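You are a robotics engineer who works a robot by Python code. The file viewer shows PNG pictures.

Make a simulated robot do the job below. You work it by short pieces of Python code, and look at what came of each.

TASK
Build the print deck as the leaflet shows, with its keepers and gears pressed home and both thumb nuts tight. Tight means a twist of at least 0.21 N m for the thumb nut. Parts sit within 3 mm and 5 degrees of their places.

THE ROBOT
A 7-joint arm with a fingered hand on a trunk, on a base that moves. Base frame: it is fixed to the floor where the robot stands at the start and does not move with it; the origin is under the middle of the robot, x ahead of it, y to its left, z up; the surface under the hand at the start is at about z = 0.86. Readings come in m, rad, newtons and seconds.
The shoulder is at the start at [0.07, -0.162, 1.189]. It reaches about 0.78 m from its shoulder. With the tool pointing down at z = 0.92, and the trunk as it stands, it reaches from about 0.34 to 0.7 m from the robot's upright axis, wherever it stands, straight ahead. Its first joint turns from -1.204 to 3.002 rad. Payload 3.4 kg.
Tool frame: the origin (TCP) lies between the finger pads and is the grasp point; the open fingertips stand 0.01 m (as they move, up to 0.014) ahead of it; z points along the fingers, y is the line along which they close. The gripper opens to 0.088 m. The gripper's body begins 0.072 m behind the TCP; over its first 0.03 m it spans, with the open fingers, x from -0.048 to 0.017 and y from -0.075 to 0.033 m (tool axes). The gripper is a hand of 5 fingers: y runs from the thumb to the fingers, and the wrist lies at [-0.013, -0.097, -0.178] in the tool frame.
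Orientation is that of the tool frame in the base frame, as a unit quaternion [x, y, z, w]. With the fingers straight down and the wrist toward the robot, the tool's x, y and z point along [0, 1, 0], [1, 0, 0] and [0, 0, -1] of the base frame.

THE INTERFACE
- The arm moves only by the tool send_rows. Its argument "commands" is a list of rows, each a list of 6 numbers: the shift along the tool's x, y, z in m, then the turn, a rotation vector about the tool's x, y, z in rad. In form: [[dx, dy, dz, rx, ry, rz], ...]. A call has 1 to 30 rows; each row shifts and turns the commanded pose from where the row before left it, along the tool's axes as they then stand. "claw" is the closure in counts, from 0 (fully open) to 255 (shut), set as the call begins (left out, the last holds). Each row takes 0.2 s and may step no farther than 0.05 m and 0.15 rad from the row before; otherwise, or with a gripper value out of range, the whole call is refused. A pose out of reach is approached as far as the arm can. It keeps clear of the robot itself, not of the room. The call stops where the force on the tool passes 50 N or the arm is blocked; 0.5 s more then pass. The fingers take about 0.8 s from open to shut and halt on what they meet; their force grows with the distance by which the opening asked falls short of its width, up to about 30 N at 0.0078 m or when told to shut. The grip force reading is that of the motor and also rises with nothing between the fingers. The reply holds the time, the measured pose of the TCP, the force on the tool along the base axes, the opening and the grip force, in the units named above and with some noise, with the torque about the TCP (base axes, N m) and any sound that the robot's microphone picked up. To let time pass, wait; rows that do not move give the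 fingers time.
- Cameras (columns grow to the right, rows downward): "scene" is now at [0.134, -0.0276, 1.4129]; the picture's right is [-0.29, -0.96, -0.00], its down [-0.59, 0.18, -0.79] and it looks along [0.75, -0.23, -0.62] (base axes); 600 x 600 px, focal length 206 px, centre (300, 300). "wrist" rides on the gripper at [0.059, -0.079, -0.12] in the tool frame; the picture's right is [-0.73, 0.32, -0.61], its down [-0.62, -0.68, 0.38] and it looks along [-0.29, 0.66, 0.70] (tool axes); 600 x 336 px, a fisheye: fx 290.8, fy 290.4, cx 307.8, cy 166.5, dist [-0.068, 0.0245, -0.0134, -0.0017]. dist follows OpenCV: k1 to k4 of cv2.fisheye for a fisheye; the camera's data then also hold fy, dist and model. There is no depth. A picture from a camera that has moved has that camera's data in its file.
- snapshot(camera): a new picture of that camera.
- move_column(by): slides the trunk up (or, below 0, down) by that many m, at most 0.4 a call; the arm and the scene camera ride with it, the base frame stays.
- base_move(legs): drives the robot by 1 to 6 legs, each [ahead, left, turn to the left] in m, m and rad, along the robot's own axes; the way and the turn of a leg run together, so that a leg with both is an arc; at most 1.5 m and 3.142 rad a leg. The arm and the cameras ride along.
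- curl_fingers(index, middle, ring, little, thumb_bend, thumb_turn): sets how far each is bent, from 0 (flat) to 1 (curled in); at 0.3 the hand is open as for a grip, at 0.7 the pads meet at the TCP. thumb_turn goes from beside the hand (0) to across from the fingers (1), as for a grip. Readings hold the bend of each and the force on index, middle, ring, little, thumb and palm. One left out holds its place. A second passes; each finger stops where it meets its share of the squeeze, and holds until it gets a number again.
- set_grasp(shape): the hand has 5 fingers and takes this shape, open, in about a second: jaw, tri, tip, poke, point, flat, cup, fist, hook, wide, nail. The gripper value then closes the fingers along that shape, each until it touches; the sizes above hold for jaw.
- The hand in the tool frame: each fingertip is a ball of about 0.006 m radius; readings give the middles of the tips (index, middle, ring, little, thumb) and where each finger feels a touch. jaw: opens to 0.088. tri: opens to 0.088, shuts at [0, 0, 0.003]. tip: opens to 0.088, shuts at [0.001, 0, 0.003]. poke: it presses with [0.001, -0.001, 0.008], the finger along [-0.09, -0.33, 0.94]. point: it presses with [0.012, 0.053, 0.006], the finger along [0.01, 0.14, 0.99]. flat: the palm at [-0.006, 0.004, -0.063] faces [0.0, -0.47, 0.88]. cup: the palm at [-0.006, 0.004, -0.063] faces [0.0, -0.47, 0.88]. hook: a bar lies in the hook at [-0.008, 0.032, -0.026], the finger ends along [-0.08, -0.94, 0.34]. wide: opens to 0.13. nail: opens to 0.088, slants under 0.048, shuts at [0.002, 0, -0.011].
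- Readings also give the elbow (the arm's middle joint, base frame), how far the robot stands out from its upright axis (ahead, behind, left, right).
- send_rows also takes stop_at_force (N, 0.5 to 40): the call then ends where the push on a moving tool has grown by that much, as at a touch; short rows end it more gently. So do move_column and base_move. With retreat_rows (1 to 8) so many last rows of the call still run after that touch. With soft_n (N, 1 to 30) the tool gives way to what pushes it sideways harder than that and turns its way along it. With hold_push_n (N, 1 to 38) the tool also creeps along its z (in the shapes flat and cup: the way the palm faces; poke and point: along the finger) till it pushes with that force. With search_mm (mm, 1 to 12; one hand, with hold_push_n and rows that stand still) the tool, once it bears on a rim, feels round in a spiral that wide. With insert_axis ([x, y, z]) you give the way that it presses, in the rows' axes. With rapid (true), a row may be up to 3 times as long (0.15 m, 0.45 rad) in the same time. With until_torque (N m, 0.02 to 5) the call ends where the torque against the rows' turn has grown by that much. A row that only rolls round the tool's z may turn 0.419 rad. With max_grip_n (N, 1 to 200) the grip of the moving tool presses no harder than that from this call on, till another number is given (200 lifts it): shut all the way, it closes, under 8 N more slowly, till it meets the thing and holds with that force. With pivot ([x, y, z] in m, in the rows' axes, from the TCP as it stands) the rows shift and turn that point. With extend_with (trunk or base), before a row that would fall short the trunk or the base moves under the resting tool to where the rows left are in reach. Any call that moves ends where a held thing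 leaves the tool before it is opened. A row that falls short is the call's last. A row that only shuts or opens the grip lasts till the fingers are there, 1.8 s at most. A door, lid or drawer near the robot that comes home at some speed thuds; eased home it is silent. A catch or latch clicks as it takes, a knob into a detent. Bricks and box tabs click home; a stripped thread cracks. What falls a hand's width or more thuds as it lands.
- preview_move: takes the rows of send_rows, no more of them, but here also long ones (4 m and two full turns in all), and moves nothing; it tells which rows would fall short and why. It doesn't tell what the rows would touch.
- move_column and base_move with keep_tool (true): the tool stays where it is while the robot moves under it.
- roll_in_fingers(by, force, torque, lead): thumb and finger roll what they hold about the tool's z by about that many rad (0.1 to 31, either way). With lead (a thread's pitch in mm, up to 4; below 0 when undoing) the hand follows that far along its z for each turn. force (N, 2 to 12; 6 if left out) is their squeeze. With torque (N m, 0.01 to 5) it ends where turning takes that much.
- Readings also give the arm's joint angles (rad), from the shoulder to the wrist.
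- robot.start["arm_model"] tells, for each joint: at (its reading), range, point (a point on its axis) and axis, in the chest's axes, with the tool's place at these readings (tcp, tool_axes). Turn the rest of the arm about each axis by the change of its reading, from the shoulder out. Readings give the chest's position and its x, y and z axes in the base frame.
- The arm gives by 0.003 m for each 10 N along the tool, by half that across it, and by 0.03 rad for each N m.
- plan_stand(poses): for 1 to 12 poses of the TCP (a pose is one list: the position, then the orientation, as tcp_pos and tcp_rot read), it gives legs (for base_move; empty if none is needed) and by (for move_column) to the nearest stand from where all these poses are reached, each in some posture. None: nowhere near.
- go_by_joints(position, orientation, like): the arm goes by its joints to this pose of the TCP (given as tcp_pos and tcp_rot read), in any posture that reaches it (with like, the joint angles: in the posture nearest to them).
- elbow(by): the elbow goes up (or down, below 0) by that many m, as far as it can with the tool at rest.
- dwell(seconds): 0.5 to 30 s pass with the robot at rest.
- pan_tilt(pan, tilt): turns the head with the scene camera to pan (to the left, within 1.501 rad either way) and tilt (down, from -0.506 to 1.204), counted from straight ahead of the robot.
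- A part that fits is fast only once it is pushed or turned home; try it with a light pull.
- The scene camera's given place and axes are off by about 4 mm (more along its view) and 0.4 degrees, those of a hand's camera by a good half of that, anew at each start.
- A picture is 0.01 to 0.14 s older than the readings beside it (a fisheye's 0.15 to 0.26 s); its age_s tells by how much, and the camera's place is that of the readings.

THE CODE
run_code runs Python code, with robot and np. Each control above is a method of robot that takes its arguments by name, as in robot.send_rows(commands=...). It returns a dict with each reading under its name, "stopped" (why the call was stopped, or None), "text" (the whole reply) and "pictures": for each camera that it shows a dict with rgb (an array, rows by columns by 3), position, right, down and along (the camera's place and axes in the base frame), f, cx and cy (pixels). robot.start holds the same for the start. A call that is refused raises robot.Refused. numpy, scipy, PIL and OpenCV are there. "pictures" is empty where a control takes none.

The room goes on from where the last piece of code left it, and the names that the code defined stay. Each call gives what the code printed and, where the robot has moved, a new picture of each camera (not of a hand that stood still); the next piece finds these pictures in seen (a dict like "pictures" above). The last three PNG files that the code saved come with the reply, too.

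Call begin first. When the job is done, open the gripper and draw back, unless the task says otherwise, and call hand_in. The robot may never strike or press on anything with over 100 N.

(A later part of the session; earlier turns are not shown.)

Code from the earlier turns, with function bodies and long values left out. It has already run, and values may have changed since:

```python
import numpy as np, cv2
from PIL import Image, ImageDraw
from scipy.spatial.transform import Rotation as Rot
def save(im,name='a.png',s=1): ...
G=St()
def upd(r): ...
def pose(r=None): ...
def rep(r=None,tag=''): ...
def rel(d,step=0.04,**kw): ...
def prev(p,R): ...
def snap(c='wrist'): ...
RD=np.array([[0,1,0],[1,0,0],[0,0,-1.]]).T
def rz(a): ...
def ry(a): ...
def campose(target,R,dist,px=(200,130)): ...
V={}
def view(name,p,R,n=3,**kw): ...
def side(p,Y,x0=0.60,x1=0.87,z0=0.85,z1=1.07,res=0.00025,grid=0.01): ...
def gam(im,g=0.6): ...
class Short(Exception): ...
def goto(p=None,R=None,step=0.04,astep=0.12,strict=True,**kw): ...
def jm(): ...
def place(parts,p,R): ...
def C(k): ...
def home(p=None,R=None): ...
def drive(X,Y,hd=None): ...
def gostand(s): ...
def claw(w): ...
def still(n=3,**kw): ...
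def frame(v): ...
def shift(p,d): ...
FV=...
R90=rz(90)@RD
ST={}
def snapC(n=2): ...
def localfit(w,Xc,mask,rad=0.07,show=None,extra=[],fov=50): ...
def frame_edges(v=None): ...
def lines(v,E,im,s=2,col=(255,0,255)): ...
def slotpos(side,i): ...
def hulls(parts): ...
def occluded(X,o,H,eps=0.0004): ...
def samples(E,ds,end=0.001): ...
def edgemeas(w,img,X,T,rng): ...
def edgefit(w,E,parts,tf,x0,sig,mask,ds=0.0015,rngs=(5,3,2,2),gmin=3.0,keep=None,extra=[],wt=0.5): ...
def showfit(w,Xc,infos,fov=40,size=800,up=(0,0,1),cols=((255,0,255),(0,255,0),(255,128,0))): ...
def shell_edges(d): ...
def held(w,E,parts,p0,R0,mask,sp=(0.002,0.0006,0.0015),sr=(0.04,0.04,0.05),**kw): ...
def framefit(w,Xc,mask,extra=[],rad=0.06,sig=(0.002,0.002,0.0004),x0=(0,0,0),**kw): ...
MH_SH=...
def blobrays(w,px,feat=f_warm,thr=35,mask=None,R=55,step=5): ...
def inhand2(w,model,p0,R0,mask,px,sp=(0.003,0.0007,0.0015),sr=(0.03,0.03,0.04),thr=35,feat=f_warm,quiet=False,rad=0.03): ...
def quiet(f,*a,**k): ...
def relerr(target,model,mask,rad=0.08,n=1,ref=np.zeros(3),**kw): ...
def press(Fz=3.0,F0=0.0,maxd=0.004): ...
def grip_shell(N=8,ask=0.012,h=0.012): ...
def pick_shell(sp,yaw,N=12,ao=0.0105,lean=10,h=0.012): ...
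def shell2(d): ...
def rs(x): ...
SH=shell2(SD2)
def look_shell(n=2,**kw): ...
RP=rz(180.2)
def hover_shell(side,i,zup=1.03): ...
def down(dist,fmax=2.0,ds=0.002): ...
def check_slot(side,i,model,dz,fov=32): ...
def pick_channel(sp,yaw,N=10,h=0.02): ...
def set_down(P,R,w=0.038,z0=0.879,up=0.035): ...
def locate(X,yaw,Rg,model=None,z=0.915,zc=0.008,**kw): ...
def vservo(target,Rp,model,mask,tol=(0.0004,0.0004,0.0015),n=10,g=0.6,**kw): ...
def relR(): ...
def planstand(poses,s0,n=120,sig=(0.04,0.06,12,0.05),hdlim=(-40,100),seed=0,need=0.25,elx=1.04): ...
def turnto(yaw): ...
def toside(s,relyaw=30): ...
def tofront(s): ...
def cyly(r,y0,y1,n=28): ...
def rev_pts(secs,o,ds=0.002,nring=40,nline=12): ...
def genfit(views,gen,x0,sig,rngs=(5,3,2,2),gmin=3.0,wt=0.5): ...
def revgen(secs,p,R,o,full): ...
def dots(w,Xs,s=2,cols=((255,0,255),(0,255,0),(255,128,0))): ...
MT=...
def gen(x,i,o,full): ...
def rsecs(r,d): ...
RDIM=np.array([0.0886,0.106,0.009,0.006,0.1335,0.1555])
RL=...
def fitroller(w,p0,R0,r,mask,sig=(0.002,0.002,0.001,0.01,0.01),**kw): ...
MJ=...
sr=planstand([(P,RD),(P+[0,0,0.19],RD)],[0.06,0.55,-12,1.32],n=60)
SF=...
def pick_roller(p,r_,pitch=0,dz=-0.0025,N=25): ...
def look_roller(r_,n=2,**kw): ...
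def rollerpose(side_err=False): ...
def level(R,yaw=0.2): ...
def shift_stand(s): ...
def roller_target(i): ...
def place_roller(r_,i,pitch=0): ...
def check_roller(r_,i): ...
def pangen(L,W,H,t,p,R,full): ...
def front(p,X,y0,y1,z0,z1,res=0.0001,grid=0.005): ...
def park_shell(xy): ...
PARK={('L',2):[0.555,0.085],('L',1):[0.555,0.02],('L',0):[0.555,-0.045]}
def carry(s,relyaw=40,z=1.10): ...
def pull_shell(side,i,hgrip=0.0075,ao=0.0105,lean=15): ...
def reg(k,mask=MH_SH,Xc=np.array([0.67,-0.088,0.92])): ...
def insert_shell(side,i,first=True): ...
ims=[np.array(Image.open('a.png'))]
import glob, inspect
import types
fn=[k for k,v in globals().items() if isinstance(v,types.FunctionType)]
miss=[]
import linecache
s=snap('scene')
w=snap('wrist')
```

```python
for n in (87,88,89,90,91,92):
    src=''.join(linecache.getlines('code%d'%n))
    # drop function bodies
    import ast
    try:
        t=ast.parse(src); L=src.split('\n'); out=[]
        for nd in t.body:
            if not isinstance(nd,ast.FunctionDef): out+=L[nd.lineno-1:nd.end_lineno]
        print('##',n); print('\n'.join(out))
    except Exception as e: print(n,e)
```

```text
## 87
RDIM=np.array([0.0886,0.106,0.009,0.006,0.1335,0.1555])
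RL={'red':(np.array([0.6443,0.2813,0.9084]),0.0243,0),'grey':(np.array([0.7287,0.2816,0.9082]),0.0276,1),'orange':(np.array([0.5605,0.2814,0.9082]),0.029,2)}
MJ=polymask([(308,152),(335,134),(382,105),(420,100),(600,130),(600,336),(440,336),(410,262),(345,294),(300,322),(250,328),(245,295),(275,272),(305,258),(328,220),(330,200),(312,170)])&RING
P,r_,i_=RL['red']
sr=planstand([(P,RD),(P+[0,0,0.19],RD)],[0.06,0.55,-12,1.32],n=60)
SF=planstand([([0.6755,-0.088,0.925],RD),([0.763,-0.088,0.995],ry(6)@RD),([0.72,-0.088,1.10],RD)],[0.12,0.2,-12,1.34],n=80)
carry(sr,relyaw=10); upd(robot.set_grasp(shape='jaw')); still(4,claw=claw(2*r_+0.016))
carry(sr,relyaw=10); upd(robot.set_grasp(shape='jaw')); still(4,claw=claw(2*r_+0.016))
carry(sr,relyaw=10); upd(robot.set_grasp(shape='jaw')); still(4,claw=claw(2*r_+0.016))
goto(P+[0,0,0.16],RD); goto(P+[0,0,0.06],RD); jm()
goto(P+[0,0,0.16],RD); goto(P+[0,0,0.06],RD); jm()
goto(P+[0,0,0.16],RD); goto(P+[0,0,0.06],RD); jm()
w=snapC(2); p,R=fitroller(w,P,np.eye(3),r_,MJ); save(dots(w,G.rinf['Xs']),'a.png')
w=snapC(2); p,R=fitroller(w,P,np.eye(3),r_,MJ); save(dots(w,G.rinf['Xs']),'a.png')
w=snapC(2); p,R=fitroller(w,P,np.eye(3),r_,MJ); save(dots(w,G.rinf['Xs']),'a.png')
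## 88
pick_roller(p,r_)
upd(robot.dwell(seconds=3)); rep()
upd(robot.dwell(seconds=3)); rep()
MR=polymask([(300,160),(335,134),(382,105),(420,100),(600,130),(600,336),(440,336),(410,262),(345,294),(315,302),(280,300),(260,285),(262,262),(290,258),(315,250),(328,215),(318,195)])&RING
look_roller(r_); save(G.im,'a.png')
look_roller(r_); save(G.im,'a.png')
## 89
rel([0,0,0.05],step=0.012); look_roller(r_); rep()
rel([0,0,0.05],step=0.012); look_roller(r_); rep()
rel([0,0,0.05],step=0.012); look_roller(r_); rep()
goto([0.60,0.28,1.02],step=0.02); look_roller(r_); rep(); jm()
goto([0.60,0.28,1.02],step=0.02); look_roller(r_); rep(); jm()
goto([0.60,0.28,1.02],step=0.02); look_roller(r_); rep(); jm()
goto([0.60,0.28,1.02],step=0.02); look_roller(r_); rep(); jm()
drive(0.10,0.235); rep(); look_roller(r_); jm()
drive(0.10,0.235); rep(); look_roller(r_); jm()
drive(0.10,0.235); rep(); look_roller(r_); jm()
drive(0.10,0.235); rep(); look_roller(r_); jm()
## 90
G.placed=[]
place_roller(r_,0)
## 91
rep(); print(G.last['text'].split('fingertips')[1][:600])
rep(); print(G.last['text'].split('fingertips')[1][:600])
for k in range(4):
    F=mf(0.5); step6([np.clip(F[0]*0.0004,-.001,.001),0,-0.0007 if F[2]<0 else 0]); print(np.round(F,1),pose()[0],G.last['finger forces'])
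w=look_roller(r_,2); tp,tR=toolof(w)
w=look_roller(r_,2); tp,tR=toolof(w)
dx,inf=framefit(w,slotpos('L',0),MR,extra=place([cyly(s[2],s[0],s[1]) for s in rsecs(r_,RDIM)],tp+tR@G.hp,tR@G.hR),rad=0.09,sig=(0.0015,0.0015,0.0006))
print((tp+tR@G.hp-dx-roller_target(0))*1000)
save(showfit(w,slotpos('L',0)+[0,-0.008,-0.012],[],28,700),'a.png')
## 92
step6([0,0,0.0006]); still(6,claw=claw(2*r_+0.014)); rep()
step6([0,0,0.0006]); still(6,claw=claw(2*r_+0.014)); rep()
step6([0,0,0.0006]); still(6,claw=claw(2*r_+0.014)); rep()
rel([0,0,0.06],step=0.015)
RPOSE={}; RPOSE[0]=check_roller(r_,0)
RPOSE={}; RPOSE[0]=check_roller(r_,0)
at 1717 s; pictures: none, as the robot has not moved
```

```python
P,r_,i_=RL['red']
print(sr,SF)
carry(sr,relyaw=10); upd(robot.set_grasp(shape='jaw')); still(4,claw=claw(2*r_+0.016))
goto(P+[0,0,0.16],RD); goto(P+[0,0,0.06],RD); jm()
w=snapC(2); p,R=fitroller(w,P,np.eye(3),r_,MJ,sig=(0.003,0.004,0.001,0.01,0.01)); save(dots(w,G.rinf['Xs']),'a.png'); print(p)
```

```text
[  0.0686   0.6143 -17.5363   1.3293] [  0.1417   0.227  -10.2104   1.3643]
q [ 1.649  0.977 -1.838  2.079  0.915 -1.037  1.143] margin 0.38 stand [  0.074   0.606 -18.277   1.329]
q [ 1.335  0.492 -1.845  1.098  1.173 -0.546  0.59 ] margin 0.55 stand [  0.074   0.606 -18.277   1.331]
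roller shift [-0.7  2.4  0.1] deg [-0.23  0.01] sd [0.16 0.13 0.3 ] res 0.34 n 150
[0.6436 0.2837 0.9085]
at 1733 s; pictures: scene, wrist, a.png
```

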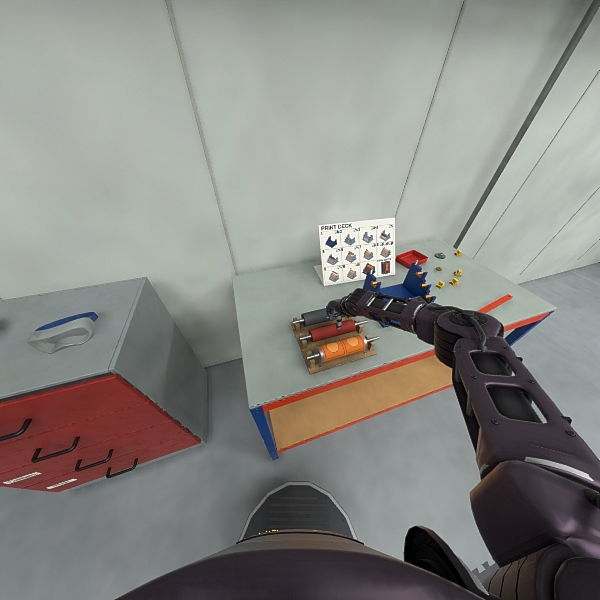

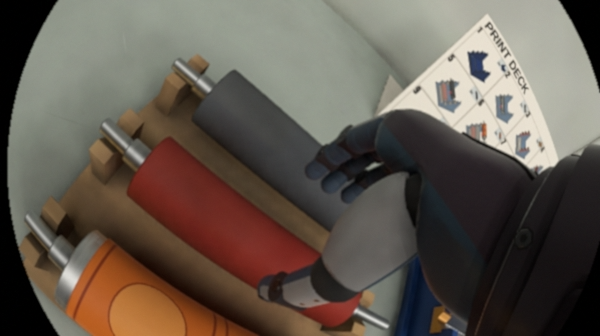

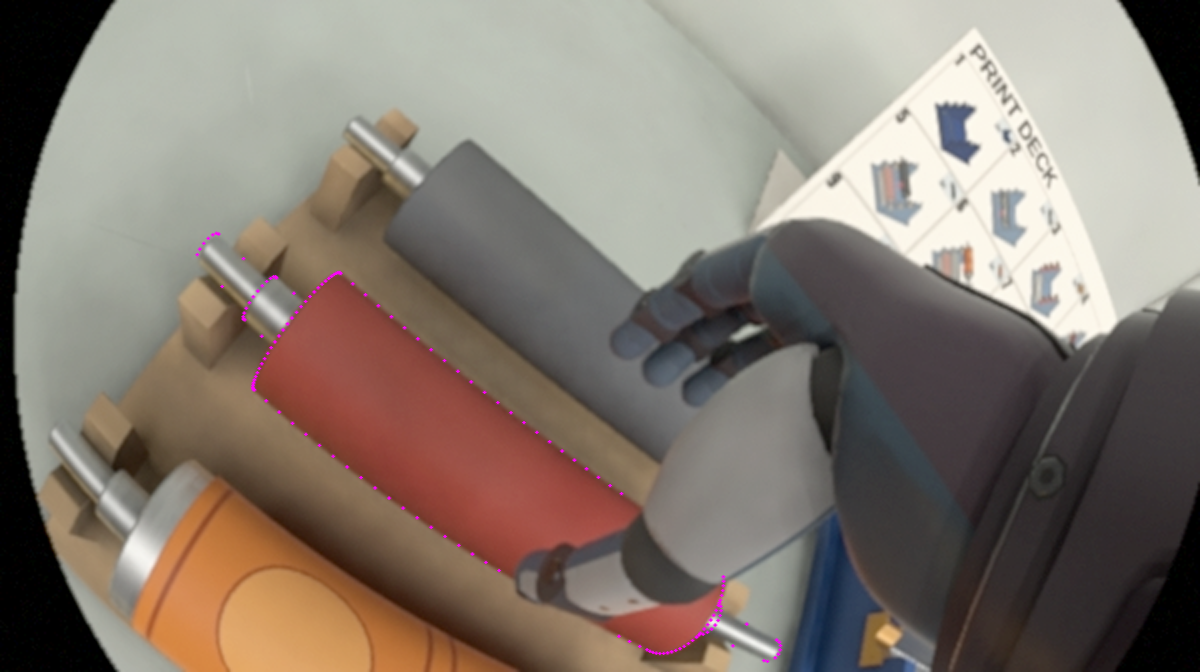

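```python
pick_roller(p,r_)
upd(robot.dwell(seconds=2)); rep()
look_roller(r_)
rel([0,0,0.05],step=0.012); look_roller(r_); rep(); save(G.im,'a.png')
```

```text
d [ -1.5  -0.2 -35.4] F [ 0.3  0.2 -0.3]
 t=1744 p [0.6424 0.2833 0.9086] F [ 1.9  0.  -0.3] T [-0.03 -0.02  0.08] w 0.0385 ff [13.9, 7.2, 3.1, 1.9, 23.9, 0.0] stop: None 
[[0.0048, 0.0285, 0.0029], [-0.0106, 0.0297, 0.0025], [-0.0238, 0.0305, 0.0], [-0.0361, 0.0257, -0.0091], [-0.0002, -0.0266, 0.0029]]
[ 0.3227  0.1672 -9.32  ]
 t=1747 p [0.643  0.2828 0.9137] F [ 0.5 -0.3 -9.7] T [0.05 0.04 0.01] w 0.0375 ff [12.5, 6.9, 2.6, 1.3, 23.1, 0.0] stop: None 
 t=1749 p [0.643  0.2827 0.9137] F [-0.1 -0.3 -9.4] T [ 0.01  0.   -0.01] w 0.0373 ff [12.5, 6.9, 2.6, 1.5, 23.5, 0.0] stop: None 
roller shift [-0.5 -1.5 -1.5] deg [ 0.44 -0.26] sd [0.3  0.62 0.53] res 0.44 n 66
  in hand [-1.1  0.7  1.6] axis [ 1.     0.011 -0.013]
roller shift [-0.1 -0.8 -1.7] deg [-0.43  0.37] sd [0.15 0.13 0.23] res 0.38 n 117
  in hand [-1.9  0.6  3.2] axis [ 1.     0.004 -0.005]
 t=1751 p [0.6419 0.2833 0.9679] F [-0.3 -0.4 -9.2] T [0.   0.   0.01] w 0.0368 ff [12.2, 6.9, 2.9, 1.7, 24.1, 0.0] stop: None
at 1751 s; pictures: scene, wrist, a.png
```

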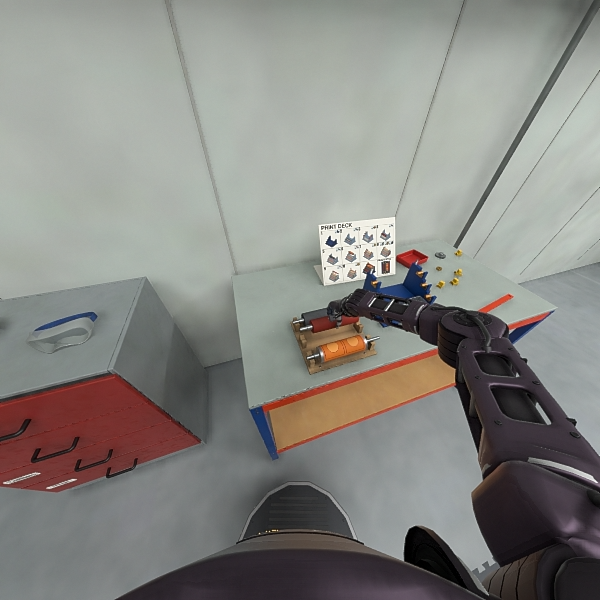

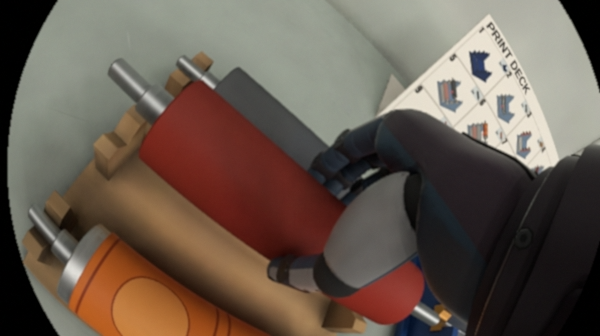

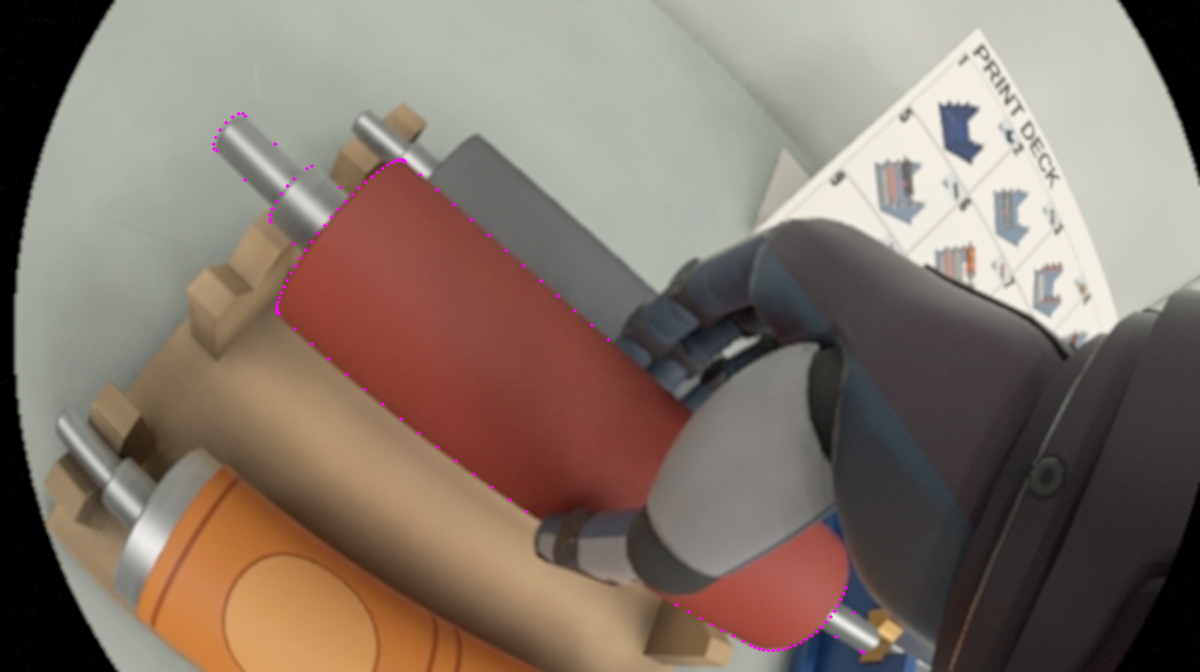

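```python
for k in range(3):
    upd(robot.dwell(seconds=3)); look_roller(r_); rep()
print(G.last['fingertips'])
```

```text
roller shift [ 0.   0.5 -0.1] deg [ 0.13 -0.76] sd [0.15 0.12 0.22] res 0.39 n 121
  in hand [-1.4  0.6  3.4] axis [ 1.     0.018 -0.007]
 t=1754 p [0.642  0.2833 0.9678] F [-0.5  0.3 -8.3] T [ 0.04  0.03 -0.04] w 0.0369 ff [12.7, 6.6, 2.4, 1.1, 23.2, 0.1] stop: None 
roller shift [-0.   0.1 -0.1] deg [-0.22 -0.32] sd [0.15 0.13 0.22] res 0.45 n 122
  in hand [-1.4  0.6  3.5] axis [ 1.     0.023 -0.004]
 t=1758 p [0.642  0.2833 0.9678] F [  0.5  -0.6 -10.3] T [0.01 0.01 0.02] w 0.0369 ff [12.7, 6.6, 2.6, 1.0, 23.2, 0.0] stop: None 
roller shift [-0.  -0.3  0.3] deg [-0.26 -0.35] sd [0.15 0.13 0.23] res 0.45 n 121
  in hand [-1.7  0.6  3.3] axis [1.    0.029 0.001]
 t=1762 p [0.642  0.2833 0.9678] F [ 0.5 -0.1 -9.5] T [0.05 0.03 0.  ] w 0.0375 ff [13.0, 6.9, 2.6, 1.1, 23.6, 0.1] stop: None 
[[0.004, 0.0287, 0.0025], [-0.0105, 0.0289, 0.0026], [-0.0236, 0.0292, 0.0], [-0.0354, 0.0252, -0.0112], [-0.0001, -0.0266, 0.0025]]
at 1762 s; pictures: scene, wrist
```

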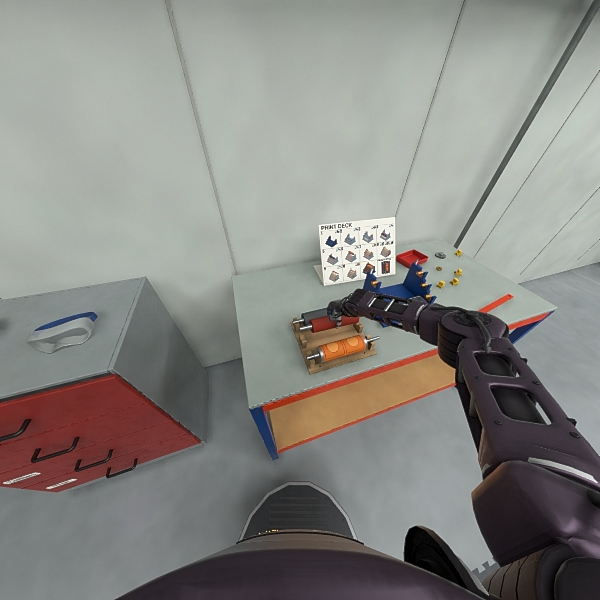

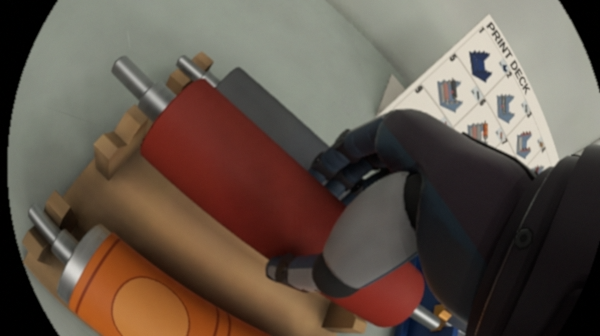

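```python
goto([0.60,0.28,1.02],step=0.02); look_roller(r_,1); rep()
drive(0.10,0.235); rep(); look_roller(r_,1); jm()
assert G.hp[2]<0.007
G.placed=[]
place_roller(r_,0)
```

```text
roller shift [ 0.2 -0.1 -0.6] deg [-0.12 -0.06] sd [0.14 0.12 0.22] res 0.36 n 124
  in hand [-1.8  0.7  3.9] axis [1.    0.03  0.003]
 t=1763 p [0.5999 0.2811 1.0192] F [ 0.8 -0.4 -9.3] T [0.05 0.02 0.03] w 0.0375 ff [12.8, 7.0, 2.6, 0.9, 23.5, 0.0] stop: None 
 t=1766 p [ 0.6328 -0.0837  1.0172] F [ 0.3  0.  -8.7] T [-0.01 -0.    0.08] w 0.0376 ff [13.4, 7.1, 2.3, 0.6, 23.5, 0.0] stop: None 
roller shift [ 0.2  0.6 -0. ] deg [1.18 0.31] sd [0.17 0.13 0.24] res 0.36 n 116
  in hand [-1.2  1.   3.9] axis [ 1.     0.025 -0.018]
q [ 1.433  0.698 -1.826  1.484  1.025 -0.695  0.771] margin 0.7 stand [  0.104   0.235 -18.277   1.331]
q [ 1.306  0.508 -1.826  1.094  1.162 -0.525  0.539] margin 0.52 stand [  0.104   0.235 -18.277   1.335]
roller shift [-0.1 -0.1 -0.5] deg [0.04 0.01] sd [0.16 0.13 0.23] res 0.47 n 125
  in hand [-1.3  0.8  4.4] axis [ 1.     0.025 -0.018]
frame shift [-1.09  0.91  0.73] sd [0.19 0.14 0.25] res 0.51 n 325
  err [0.3 1.  0.2] [-0.21 -0.   -0.3 ]
roller shift [ 0. -0. -0.] deg [-0.05  0.01] sd [0.16 0.13 0.23] res 0.44 n 123
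  in hand [-1.3  0.8  4.4] axis [ 1.     0.025 -0.018]
frame shift [-2.83  0.48  0.84] sd [0.19 0.14 0.27] res 0.51 n 329
  err [-0.3  0.8 -1. ] [ 0.15  0.   -0.29]
roller shift [ 0.  0. -0.] deg [ 0.06 -0.01] sd [0.16 0.13 0.23] res 0.44 n 125
  in hand [-1.3  0.8  4.5] axis [ 1.     0.025 -0.019]
frame shift [-1.51  0.37  0.99] sd [0.2  0.14 0.27] res 0.64 n 318
  err [-0.2 -0.3  0.5] [-0.07 -0.    0.22]
  left 26.1 [-0.3  0.1 -9.2] [ 0.05  0.03 -0.01]
  left 19.4 [-0.2  0.1 -9.5] [ 0.03 -0.01 -0.01]
  left 13.7 [ 0.  -0.  -9.3] [ 0.03  0.04 -0.01]
  left 9.3 [-0.1  0.2 -9.4] [-0.03 -0.01  0.03]
  left 4.8 [ 0.3 -0.  -9.2] [ 0.04 -0.01  0.  ]
  left 2.7 [ 0.2  0.1 -9.4] [ 0.02  0.02 -0.01]
  left 2.7 [-0.  -0.3 -8.8] [0.02 0.02 0.  ]
  left 2.0 [-0.4  0.5 -9.2] [-0.02  0.02 -0.01]
  left 1.7 [-0.4  0.3 -4.4] [-0.03  0.01  0.02]
  left 1.5 [ 1.3 -0.8 -1.2] [-0.03 -0.04 -0.01]
at 1784 s; pictures: scene, wrist, a.png
```

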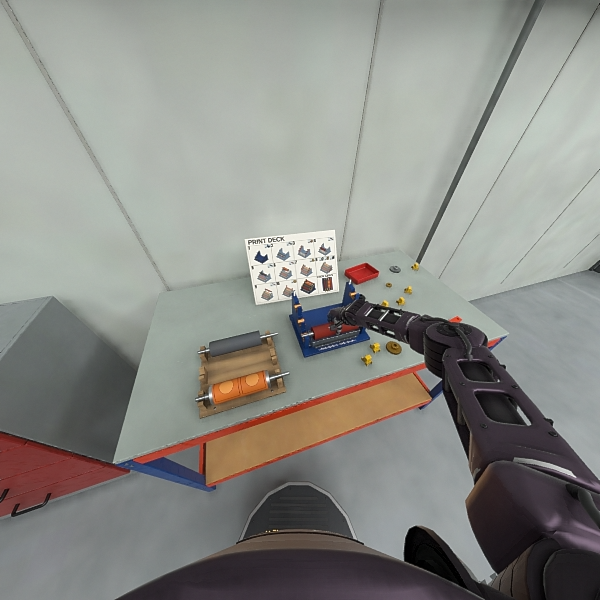

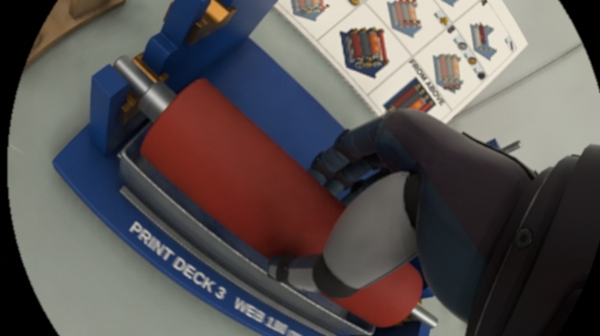

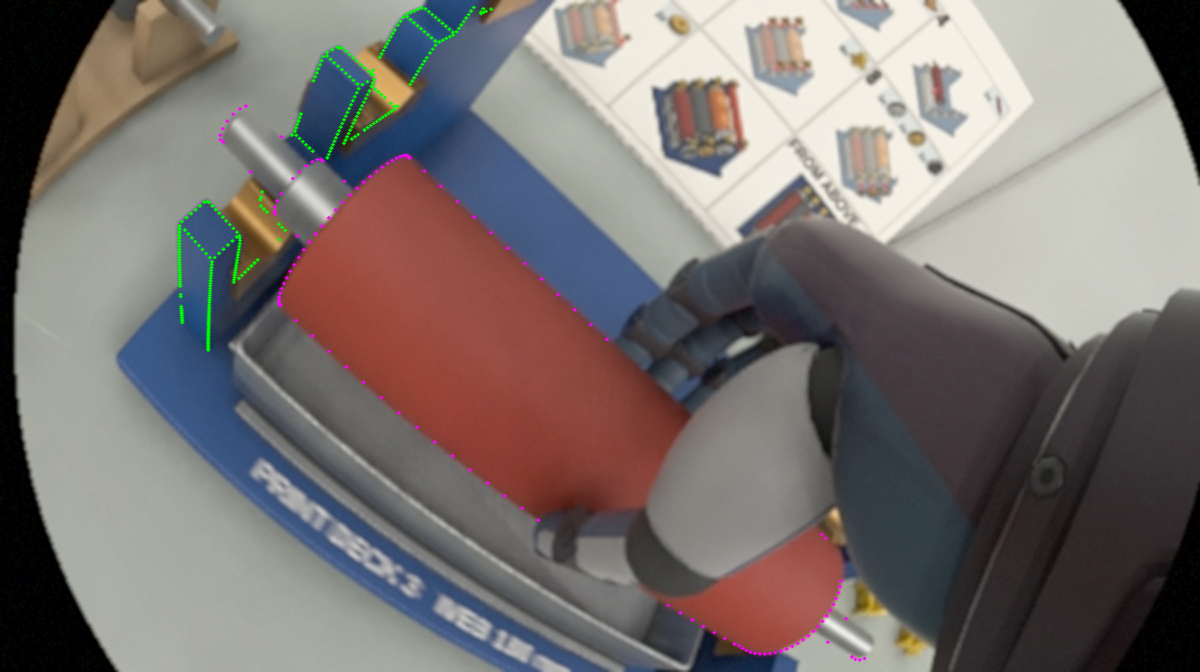

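```python
still(6,claw=claw(2*r_+0.014)); rep()
rel([0,0,0.06],step=0.015)
RPOSE={}; RPOSE[0]=check_roller(r_,0)
```

```text
t=1788 p [ 0.6715 -0.085   0.9326] F [-0.3  0.1 -1.1] T [0.02 0.02 0.  ] w 0.0627 ff [0.1, 0.0, 0.1, 0.1, 0.0, 0.1] stop: None 
frame shift [-1.79 -1.08  0.85] sd [0.1  0.07 0.17] res 0.43 n 715
frame shift [-0.33 -1.04 -0.53] sd [0.09 0.06 0.19] res 0.46 n 925
roller - target mm [-1.1 -1.5  2.9] deg [0.62 0.1 ] res 0.57
at 1794 s; pictures: scene, wrist, a.png
```

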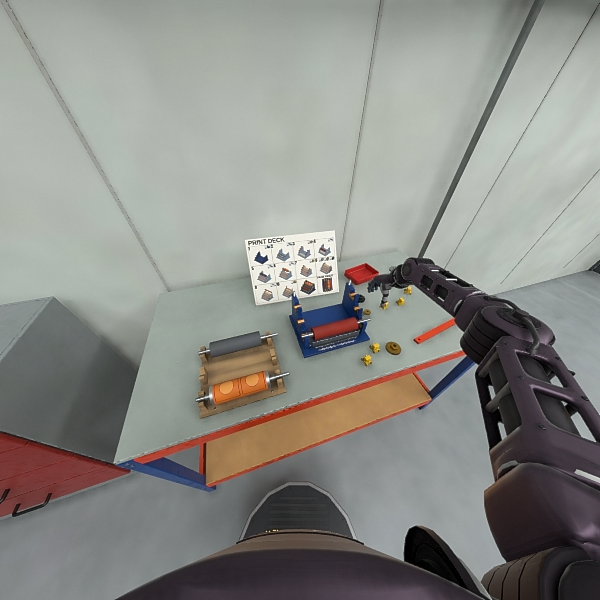

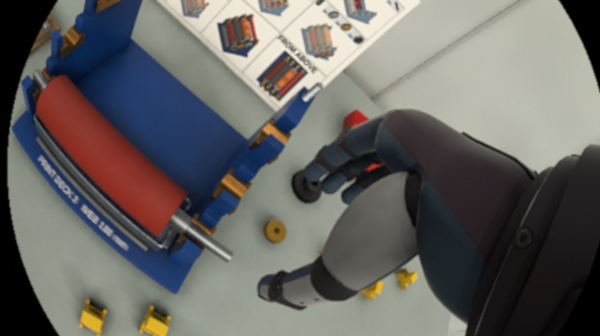

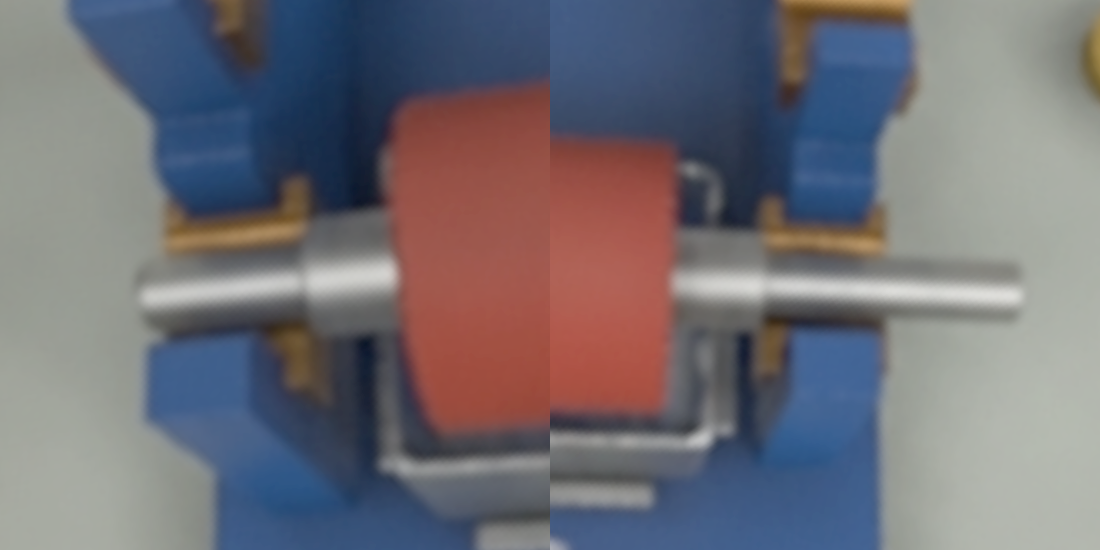

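```python
for k in ['j1','q1','q2','q3','q4','s1','s2','s3','s4','s5','f1','f2','f3','f4','f5']:
    v=V[k]; print(k,np.round(v['position'],3),np.round(v['along'],2),np.round(v.get('tp',0),3),np.round(Rot.from_matrix(v['tR']@RD.T).as_euler('ZYX',degrees=True),0) if 'tR' in v else '')
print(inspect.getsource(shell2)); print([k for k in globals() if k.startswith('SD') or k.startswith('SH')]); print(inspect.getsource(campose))
print([ (np.round(P.min(0)*1000,1),np.round(P.max(0)*1000,1)) for P in SH])
```

```text
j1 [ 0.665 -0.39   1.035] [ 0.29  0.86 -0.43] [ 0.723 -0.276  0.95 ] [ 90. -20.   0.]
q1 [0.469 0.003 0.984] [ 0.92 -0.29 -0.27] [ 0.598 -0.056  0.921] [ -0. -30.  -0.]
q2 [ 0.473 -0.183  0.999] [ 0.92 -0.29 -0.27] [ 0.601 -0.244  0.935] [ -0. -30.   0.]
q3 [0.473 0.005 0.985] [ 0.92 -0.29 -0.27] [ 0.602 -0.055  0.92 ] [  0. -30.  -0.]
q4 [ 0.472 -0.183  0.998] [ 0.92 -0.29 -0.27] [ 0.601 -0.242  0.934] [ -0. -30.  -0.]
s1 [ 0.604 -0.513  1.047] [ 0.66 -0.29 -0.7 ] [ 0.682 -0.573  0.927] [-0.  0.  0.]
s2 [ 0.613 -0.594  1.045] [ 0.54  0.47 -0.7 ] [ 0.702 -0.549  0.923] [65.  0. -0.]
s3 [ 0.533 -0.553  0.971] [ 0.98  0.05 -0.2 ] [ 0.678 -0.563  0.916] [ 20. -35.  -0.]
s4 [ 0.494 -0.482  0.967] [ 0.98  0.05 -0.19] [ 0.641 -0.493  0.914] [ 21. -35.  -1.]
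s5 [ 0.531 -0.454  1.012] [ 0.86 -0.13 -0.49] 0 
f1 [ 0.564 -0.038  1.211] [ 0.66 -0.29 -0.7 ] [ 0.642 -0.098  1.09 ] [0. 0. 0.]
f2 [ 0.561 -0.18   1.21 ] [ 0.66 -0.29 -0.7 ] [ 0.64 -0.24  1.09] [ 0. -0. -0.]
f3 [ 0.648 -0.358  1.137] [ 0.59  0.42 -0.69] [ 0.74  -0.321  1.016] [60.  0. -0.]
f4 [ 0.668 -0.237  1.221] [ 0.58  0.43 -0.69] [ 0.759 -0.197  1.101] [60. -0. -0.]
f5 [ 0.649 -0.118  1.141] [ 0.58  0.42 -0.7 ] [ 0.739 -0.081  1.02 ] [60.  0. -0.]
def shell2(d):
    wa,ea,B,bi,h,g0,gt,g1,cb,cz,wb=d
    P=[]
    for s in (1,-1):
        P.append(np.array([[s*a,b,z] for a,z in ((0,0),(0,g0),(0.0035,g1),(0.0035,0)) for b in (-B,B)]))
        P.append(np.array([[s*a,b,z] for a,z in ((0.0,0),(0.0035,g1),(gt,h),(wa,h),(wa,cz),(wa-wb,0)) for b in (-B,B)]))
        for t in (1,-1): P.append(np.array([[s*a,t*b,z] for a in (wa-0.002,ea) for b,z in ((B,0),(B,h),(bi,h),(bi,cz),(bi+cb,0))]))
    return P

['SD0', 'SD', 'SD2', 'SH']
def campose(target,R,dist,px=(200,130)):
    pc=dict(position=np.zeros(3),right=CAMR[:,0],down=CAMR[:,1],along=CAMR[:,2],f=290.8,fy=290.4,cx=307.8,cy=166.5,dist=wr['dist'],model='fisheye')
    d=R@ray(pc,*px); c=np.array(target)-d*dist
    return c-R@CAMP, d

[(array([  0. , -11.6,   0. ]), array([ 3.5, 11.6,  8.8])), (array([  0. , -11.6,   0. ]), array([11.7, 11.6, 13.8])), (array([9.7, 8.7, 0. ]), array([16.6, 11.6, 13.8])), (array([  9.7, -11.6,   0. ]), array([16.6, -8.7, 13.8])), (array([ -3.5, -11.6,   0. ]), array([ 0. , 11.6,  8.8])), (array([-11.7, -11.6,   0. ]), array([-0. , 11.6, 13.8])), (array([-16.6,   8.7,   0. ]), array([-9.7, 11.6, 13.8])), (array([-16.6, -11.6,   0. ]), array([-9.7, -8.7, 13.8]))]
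at 1794 s; pictures: none, as the robot has not moved
```

```python
carry(ST['R'],relyaw=50)
upd(robot.set_grasp(shape='tip')); still(4,claw=claw(0.03))
Rv=rz(90)@ry(-25)@RD
goto([0.735,-0.29,1.08],Rv); 
print(prev([0.735,-0.30,0.93],Rv))
view('j2',[0.735,-0.30,0.94],Rv); jm()
w=C('j2'); print(w['position'])
Tg=roller_target(0)
ex=place([cyly(s[2],s[0],s[1]) for s in rsecs(r_,RDIM)],RPOSE[0][0],RPOSE[0][1])
dx,inf=framefit(w,slotpos('R',0),MT,extra=ex,rad=0.1,sig=(0.0015,0.0015,0.0015))
w=shift(w,-dx)
save(np.hstack([gam(side(w,-0.2195,0.645,0.705,0.895,0.955,res=0.0001,grid=0.005),0.7),gam(side(w,-0.2435,0.645,0.705,0.895,0.955,res=0.0001,grid=0.005),0.7)]),'a.png')
```

```text
q [ 1.4    1.037 -1.548  1.861  1.477 -0.833 -0.047] margin 0.58 stand [ 0.181 -0.336 33.346  1.367]
every row is in reach
fingertips at the last pose, as now bent (base frame): [[0.6, -0.509, 0.938], [0.593, -0.549, 0.966], [0.605, -0.559, 0.972], [0.612, -0.565, 0.976], [0.587, -0.546, 0.921]]
q [ 0.463  0.923 -0.84   1.054  2.48  -0.869 -1.82 ] margin 0.38 stand [ 0.181 -0.336 33.346  1.368]
[ 0.677  -0.4194  1.014 ]
frame shift [-1.28 -0.45  0.14] sd [0.08 0.41 0.16] res 0.61 n 313
at 1811 s; pictures: scene, wrist, a.png
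```

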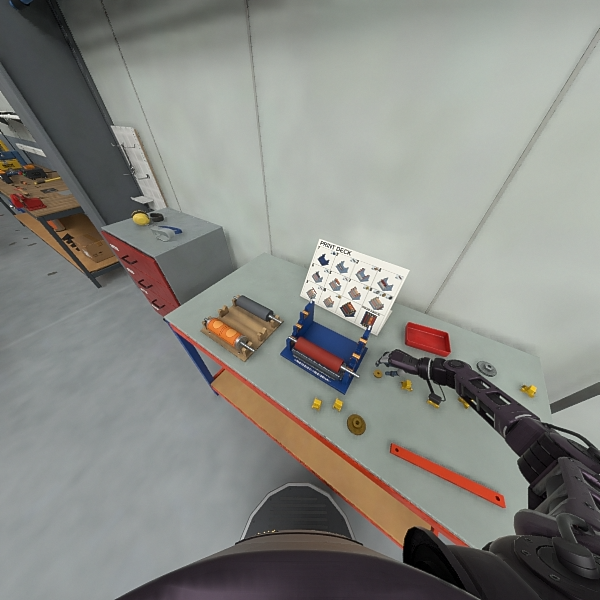

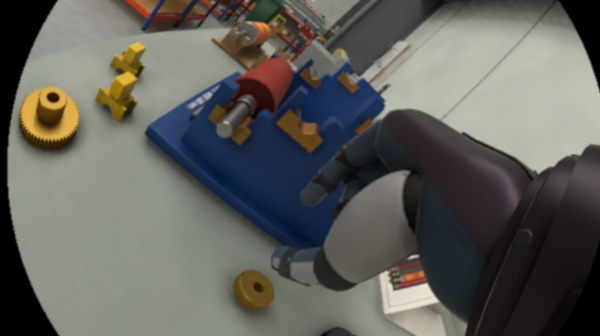

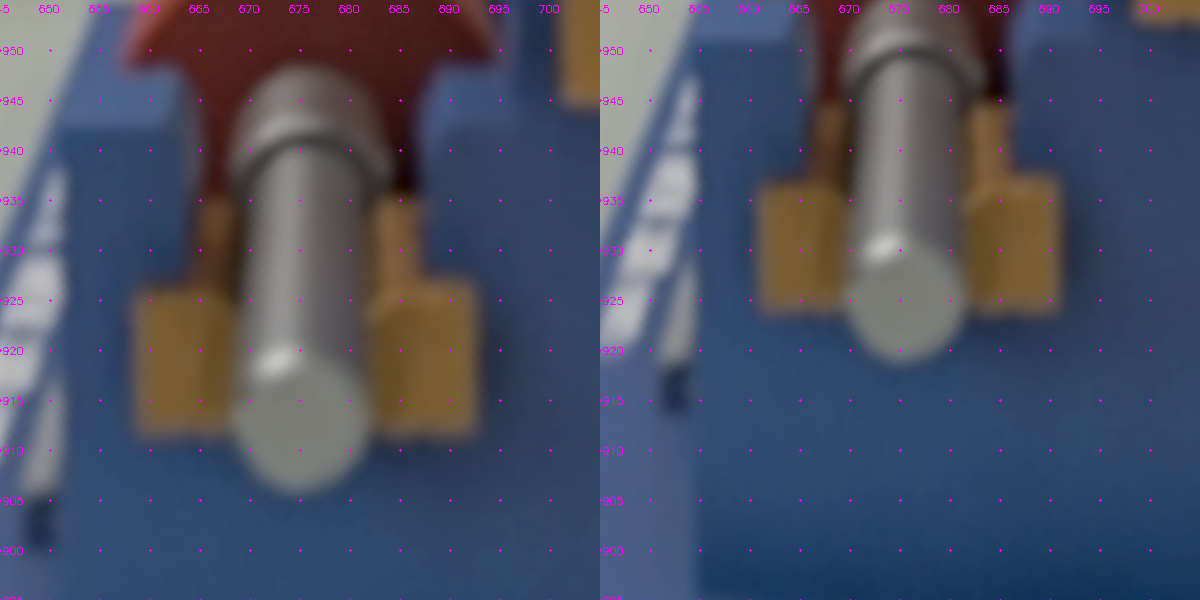

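```python
goto([0.735,-0.30,1.06]); goto([0.68,-0.25,1.10],rz(70)@RD)
carry(SF,relyaw=10)
Rq=ry(-30)@RD
goto([0.58,-0.055,1.05],Rq); view('q5',[0.595,-0.04,0.935],Rq); jm()
view('q6',[0.595,-0.242,0.935],Rq); jm()
ims=[]
for k,sd in (('q5','L'),('q6','R')):
    w=C(k); dx,inf=framefit(w,slotpos(sd,0),MT,extra=ex,rad=0.1,sig=(0.0015,0.0015,0.0015)); w=shift(w,-dx); V[k+'c']=w
    y=slotpos(sd,0)[1]; ims.append(front(w,0.6755,y-0.04,y+0.04,0.89,0.96,res=0.000125))
save(np.hstack(ims),'a.png')
x,inf=genfit([(V[k],MT,frame(FV)) for k in ('q5c','q6c')],lambda x,i,o,full:revgen(rsecs(r_,RDIM),Tg+x[:3],Rot.from_rotvec([x[3],0,x[4]]).as_matrix()@rz(0.2),o,full),np.zeros(5),(0.002,0.002,0.003,0.02,0.02))
print(np.round(x[:3]*1000,1),np.degrees(x[3:]),inf['res'],inf['sd'])
```

```text
q [ 1.381  0.997 -1.63   2.046  0.813 -1.056  1.082] margin 0.36 stand [ 0.128  0.23  -9.568  1.363]
q [ 0.62   0.911 -1.482  1.656 -0.764 -0.696  1.998] margin 0.7 stand [ 0.128  0.23  -9.568  1.37 ]
q [ 0.223  0.78  -0.337  1.037 -0.826  0.312  1.583] margin -0.31 stand [ 0.128  0.23  -9.568  1.37 ]
frame shift [-1.47  0.38 -1.19] sd [0.71 0.07 0.16] res 0.53 n 424
frame shift [-1.82 -0.45 -0.  ] sd [0.65 0.08 0.15] res 0.55 n 418
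[-0.  -1.1 -0.1] [-0.2328  0.1726] 0.5933615604490357 [0.0004 0.0001 0.0002 0.0024 0.0038]
at 1829 s; pictures: scene, wrist, a.png
```

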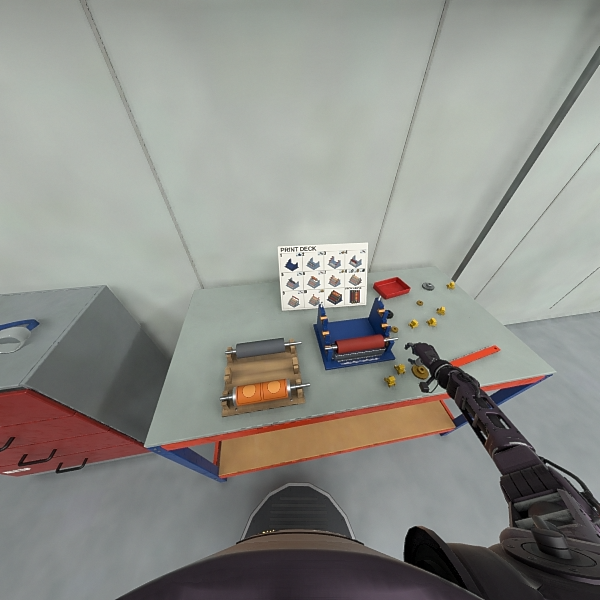

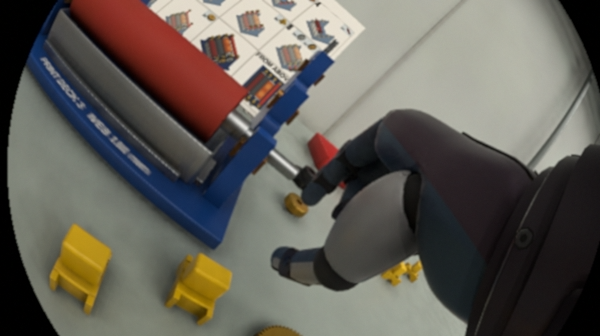

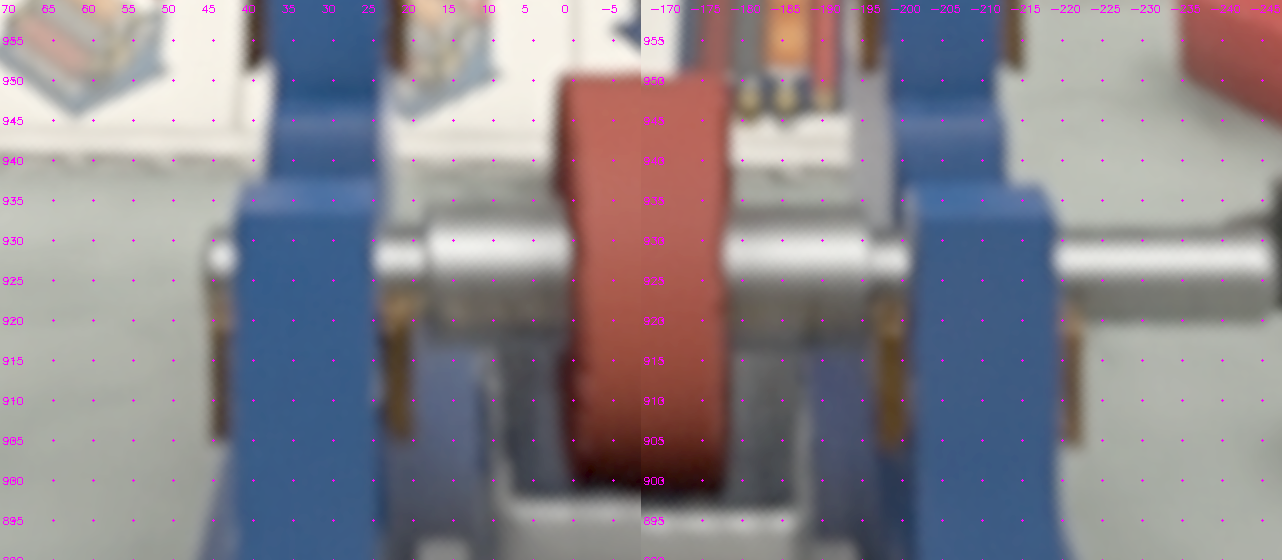

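```python
RPOSE[0]=(Tg+[0,-0.0011,0],rz(0.2))
G.placed=place([cyly(s[2],s[0],s[1]) for s in rsecs(r_,RDIM)],*RPOSE[0])
goto([0.57,-0.20,1.02],strict=False); goto([0.58,-0.02,1.11],ry(-10)@RD,strict=False); jm()
home(); jm()
P,r_,i_=RL['grey']
sg=planstand([(P,ry(7)@RD),(P+[0,0,0.19],ry(7)@RD),([0.66,0.28,1.05],ry(7)@RD)],[0.15,0.6,-12,1.33],n=60)
SG=planstand([(roller_target(1),ry(7)@RD),(roller_target(1)+[0,0,0.1],ry(7)@RD)],[sg[0],sg[1]-0.37,sg[2],sg[3]],n=1)
```

```text
q [ 1.044  1.091 -1.33   2.19   0.525 -1.07   1.115] margin 0.32 stand [ 0.128  0.23  -9.568  1.372]
q [ 1.552  1.045 -1.833  2.049  0.801 -1.052  1.262] margin 0.36 stand [ 0.128  0.23  -9.568  1.376]
stand [ 0.145  0.583 -7.171  1.379] margin 0.56 elbowX 0.42
stand [ 0.145  0.213 -7.171  1.379] margin 0.60 elbowX 0.40
at 1834 s; pictures: scene, wrist
```

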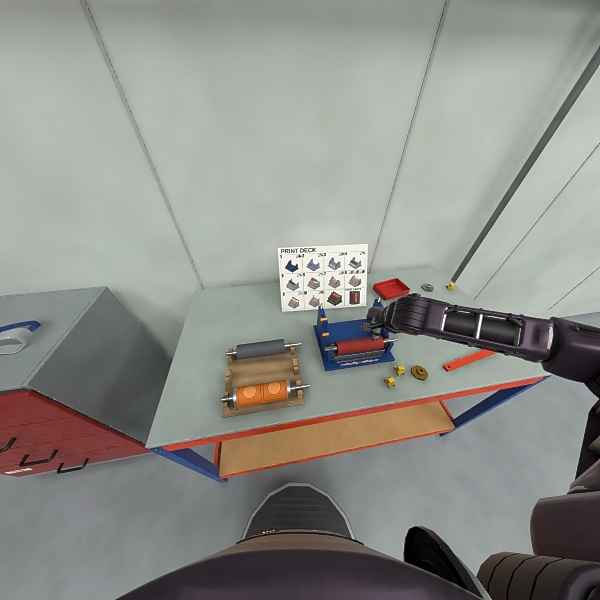

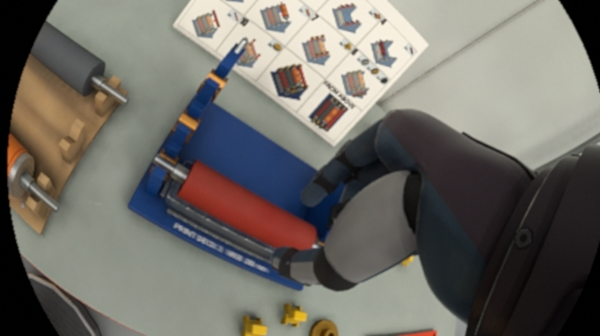

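```python
gostand(sg); jm()
upd(robot.set_grasp(shape='jaw')); still(4,claw=claw(2*r_+0.016))
Rg=ry(8)@RD
goto(P+[0,0,0.16],Rg); goto(P+[0,0,0.06],Rg); jm()
w=snapC(2); p,R=fitroller(w,P,np.eye(3),r_,MJ,sig=(0.003,0.004,0.001,0.01,0.01)); save(dots(w,G.rinf['Xs']),'a.png'); print(p)
```

```text
q [ 1.552  1.047 -1.831  2.053  0.801 -1.054  1.262] margin 0.36 stand [ 0.148  0.587 -7.62   1.374]
q [ 1.236  0.6   -1.778  0.977  1.318 -0.616  0.44 ] margin 0.62 stand [ 0.148  0.587 -7.62   1.376]
roller shift [0.4 1.  0.1] deg [-0.19  0.04] sd [0.13 0.15 0.3 ] res 0.23 n 142
[0.7291 0.2826 0.9083]
at 1842 s; pictures: scene, wrist, a.png
```

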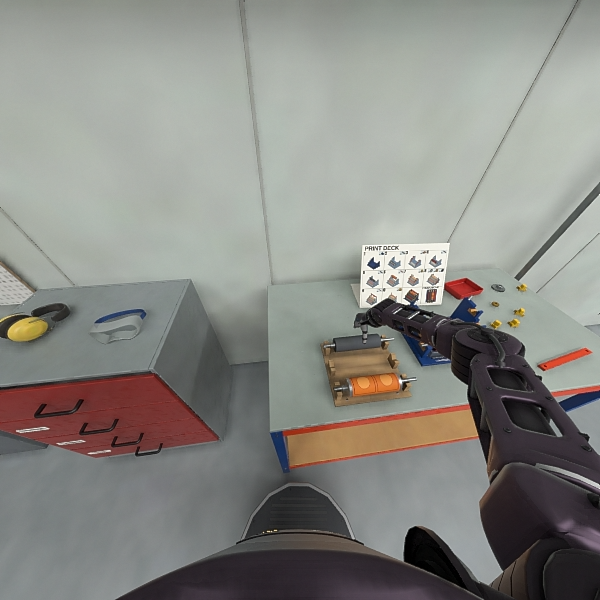

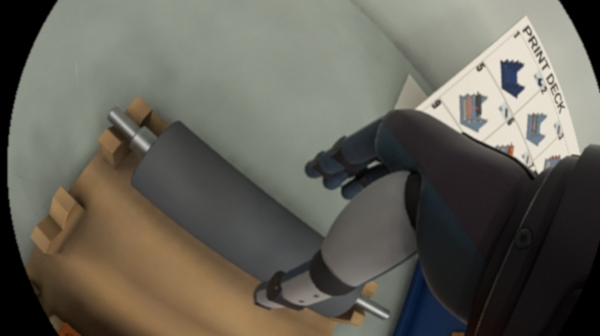

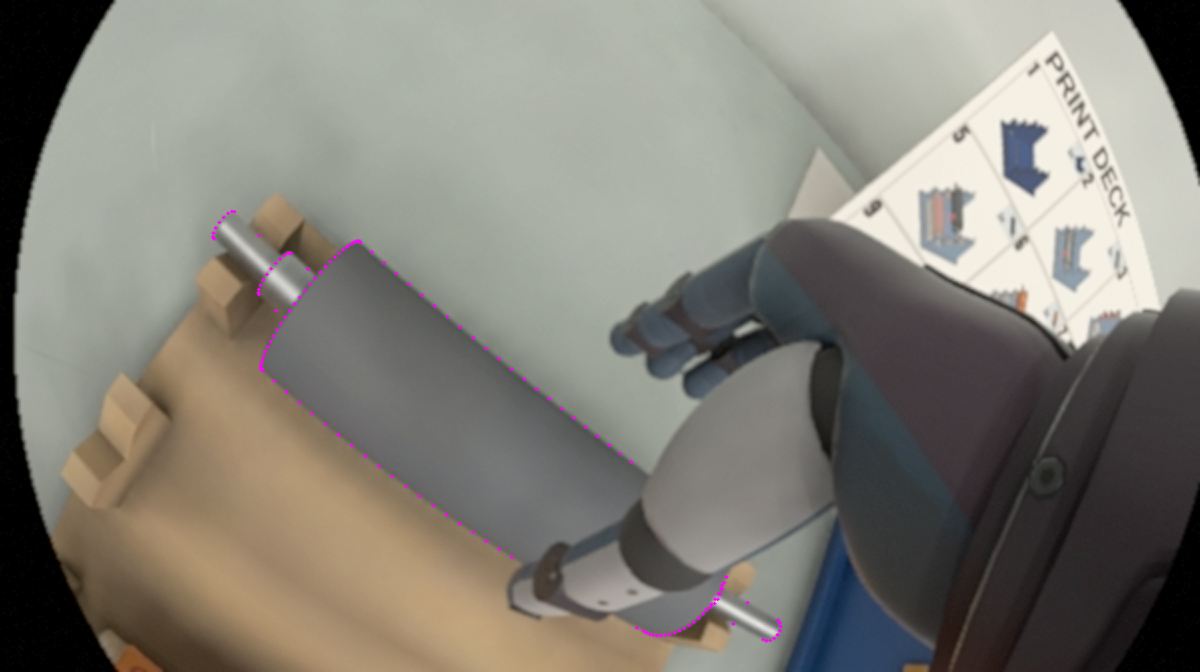

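```python
pick_roller(p,r_,pitch=8,dz=-0.005,N=30)
upd(robot.dwell(seconds=2)); rep()
look_roller(r_)
upd(robot.dwell(seconds=2)); look_roller(r_); rep(); save(G.im,'a.png')
```

```text
d [ -1.7   0.1 -36.6] F [ 0.2 -0.1  0. ]
 t=1854 p [0.7271 0.2814 0.9047] F [-1.8 -0.1  0.6] T [ 0.01 -0.01  0.24] w 0.0456 ff [9.3, 11.8, 4.1, 0.4, 27.6, 0.0] stop: None 
[[0.0052, 0.0314, 0.0054], [-0.0092, 0.0318, 0.0029], [-0.0221, 0.0335, 0.0007], [-0.035, 0.033, -0.0105], [0.0014, -0.0296, 0.0032]]
[ -0.4222   0.084  -14.73  ]
 t=1857 p [0.7307 0.2829 0.9079] F [ -0.1  -0.1 -14.9] T [0.02 0.02 0.05] w 0.0442 ff [10.6, 13.5, 4.5, 1.0, 28.1, 0.1] stop: None 
 t=1859 p [0.7309 0.2827 0.9075] F [  0.4  -0.2 -15.7] T [-0.01  0.07 -0.03] w 0.0443 ff [10.5, 14.5, 4.7, 1.2, 29.0, 0.0] stop: None 
roller shift [ 0.8 -0.3 -0.3] deg [ 0.73 -1.52] sd [0.12 0.14 0.26] res 0.28 n 112
  in hand [ 0.9  2.4 -3.6] axis [ 0.999  0.028 -0.018]
roller shift [-0.1 -0.3 -0.2] deg [0.22 0.42] sd [0.12 0.13 0.24] res 0.33 n 112
  in hand [ 0.7  2.3 -3.4] axis [ 1.     0.02  -0.021]
 t=1862 p [0.7308 0.2826 0.9075] F [ -0.   -0.2 -15.4] T [-0.    0.04 -0.01] w 0.0443 ff [10.1, 14.7, 4.7, 1.9, 29.2, 0.1] stop: None
at 1862 s; pictures: scene, wrist, a.png
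```

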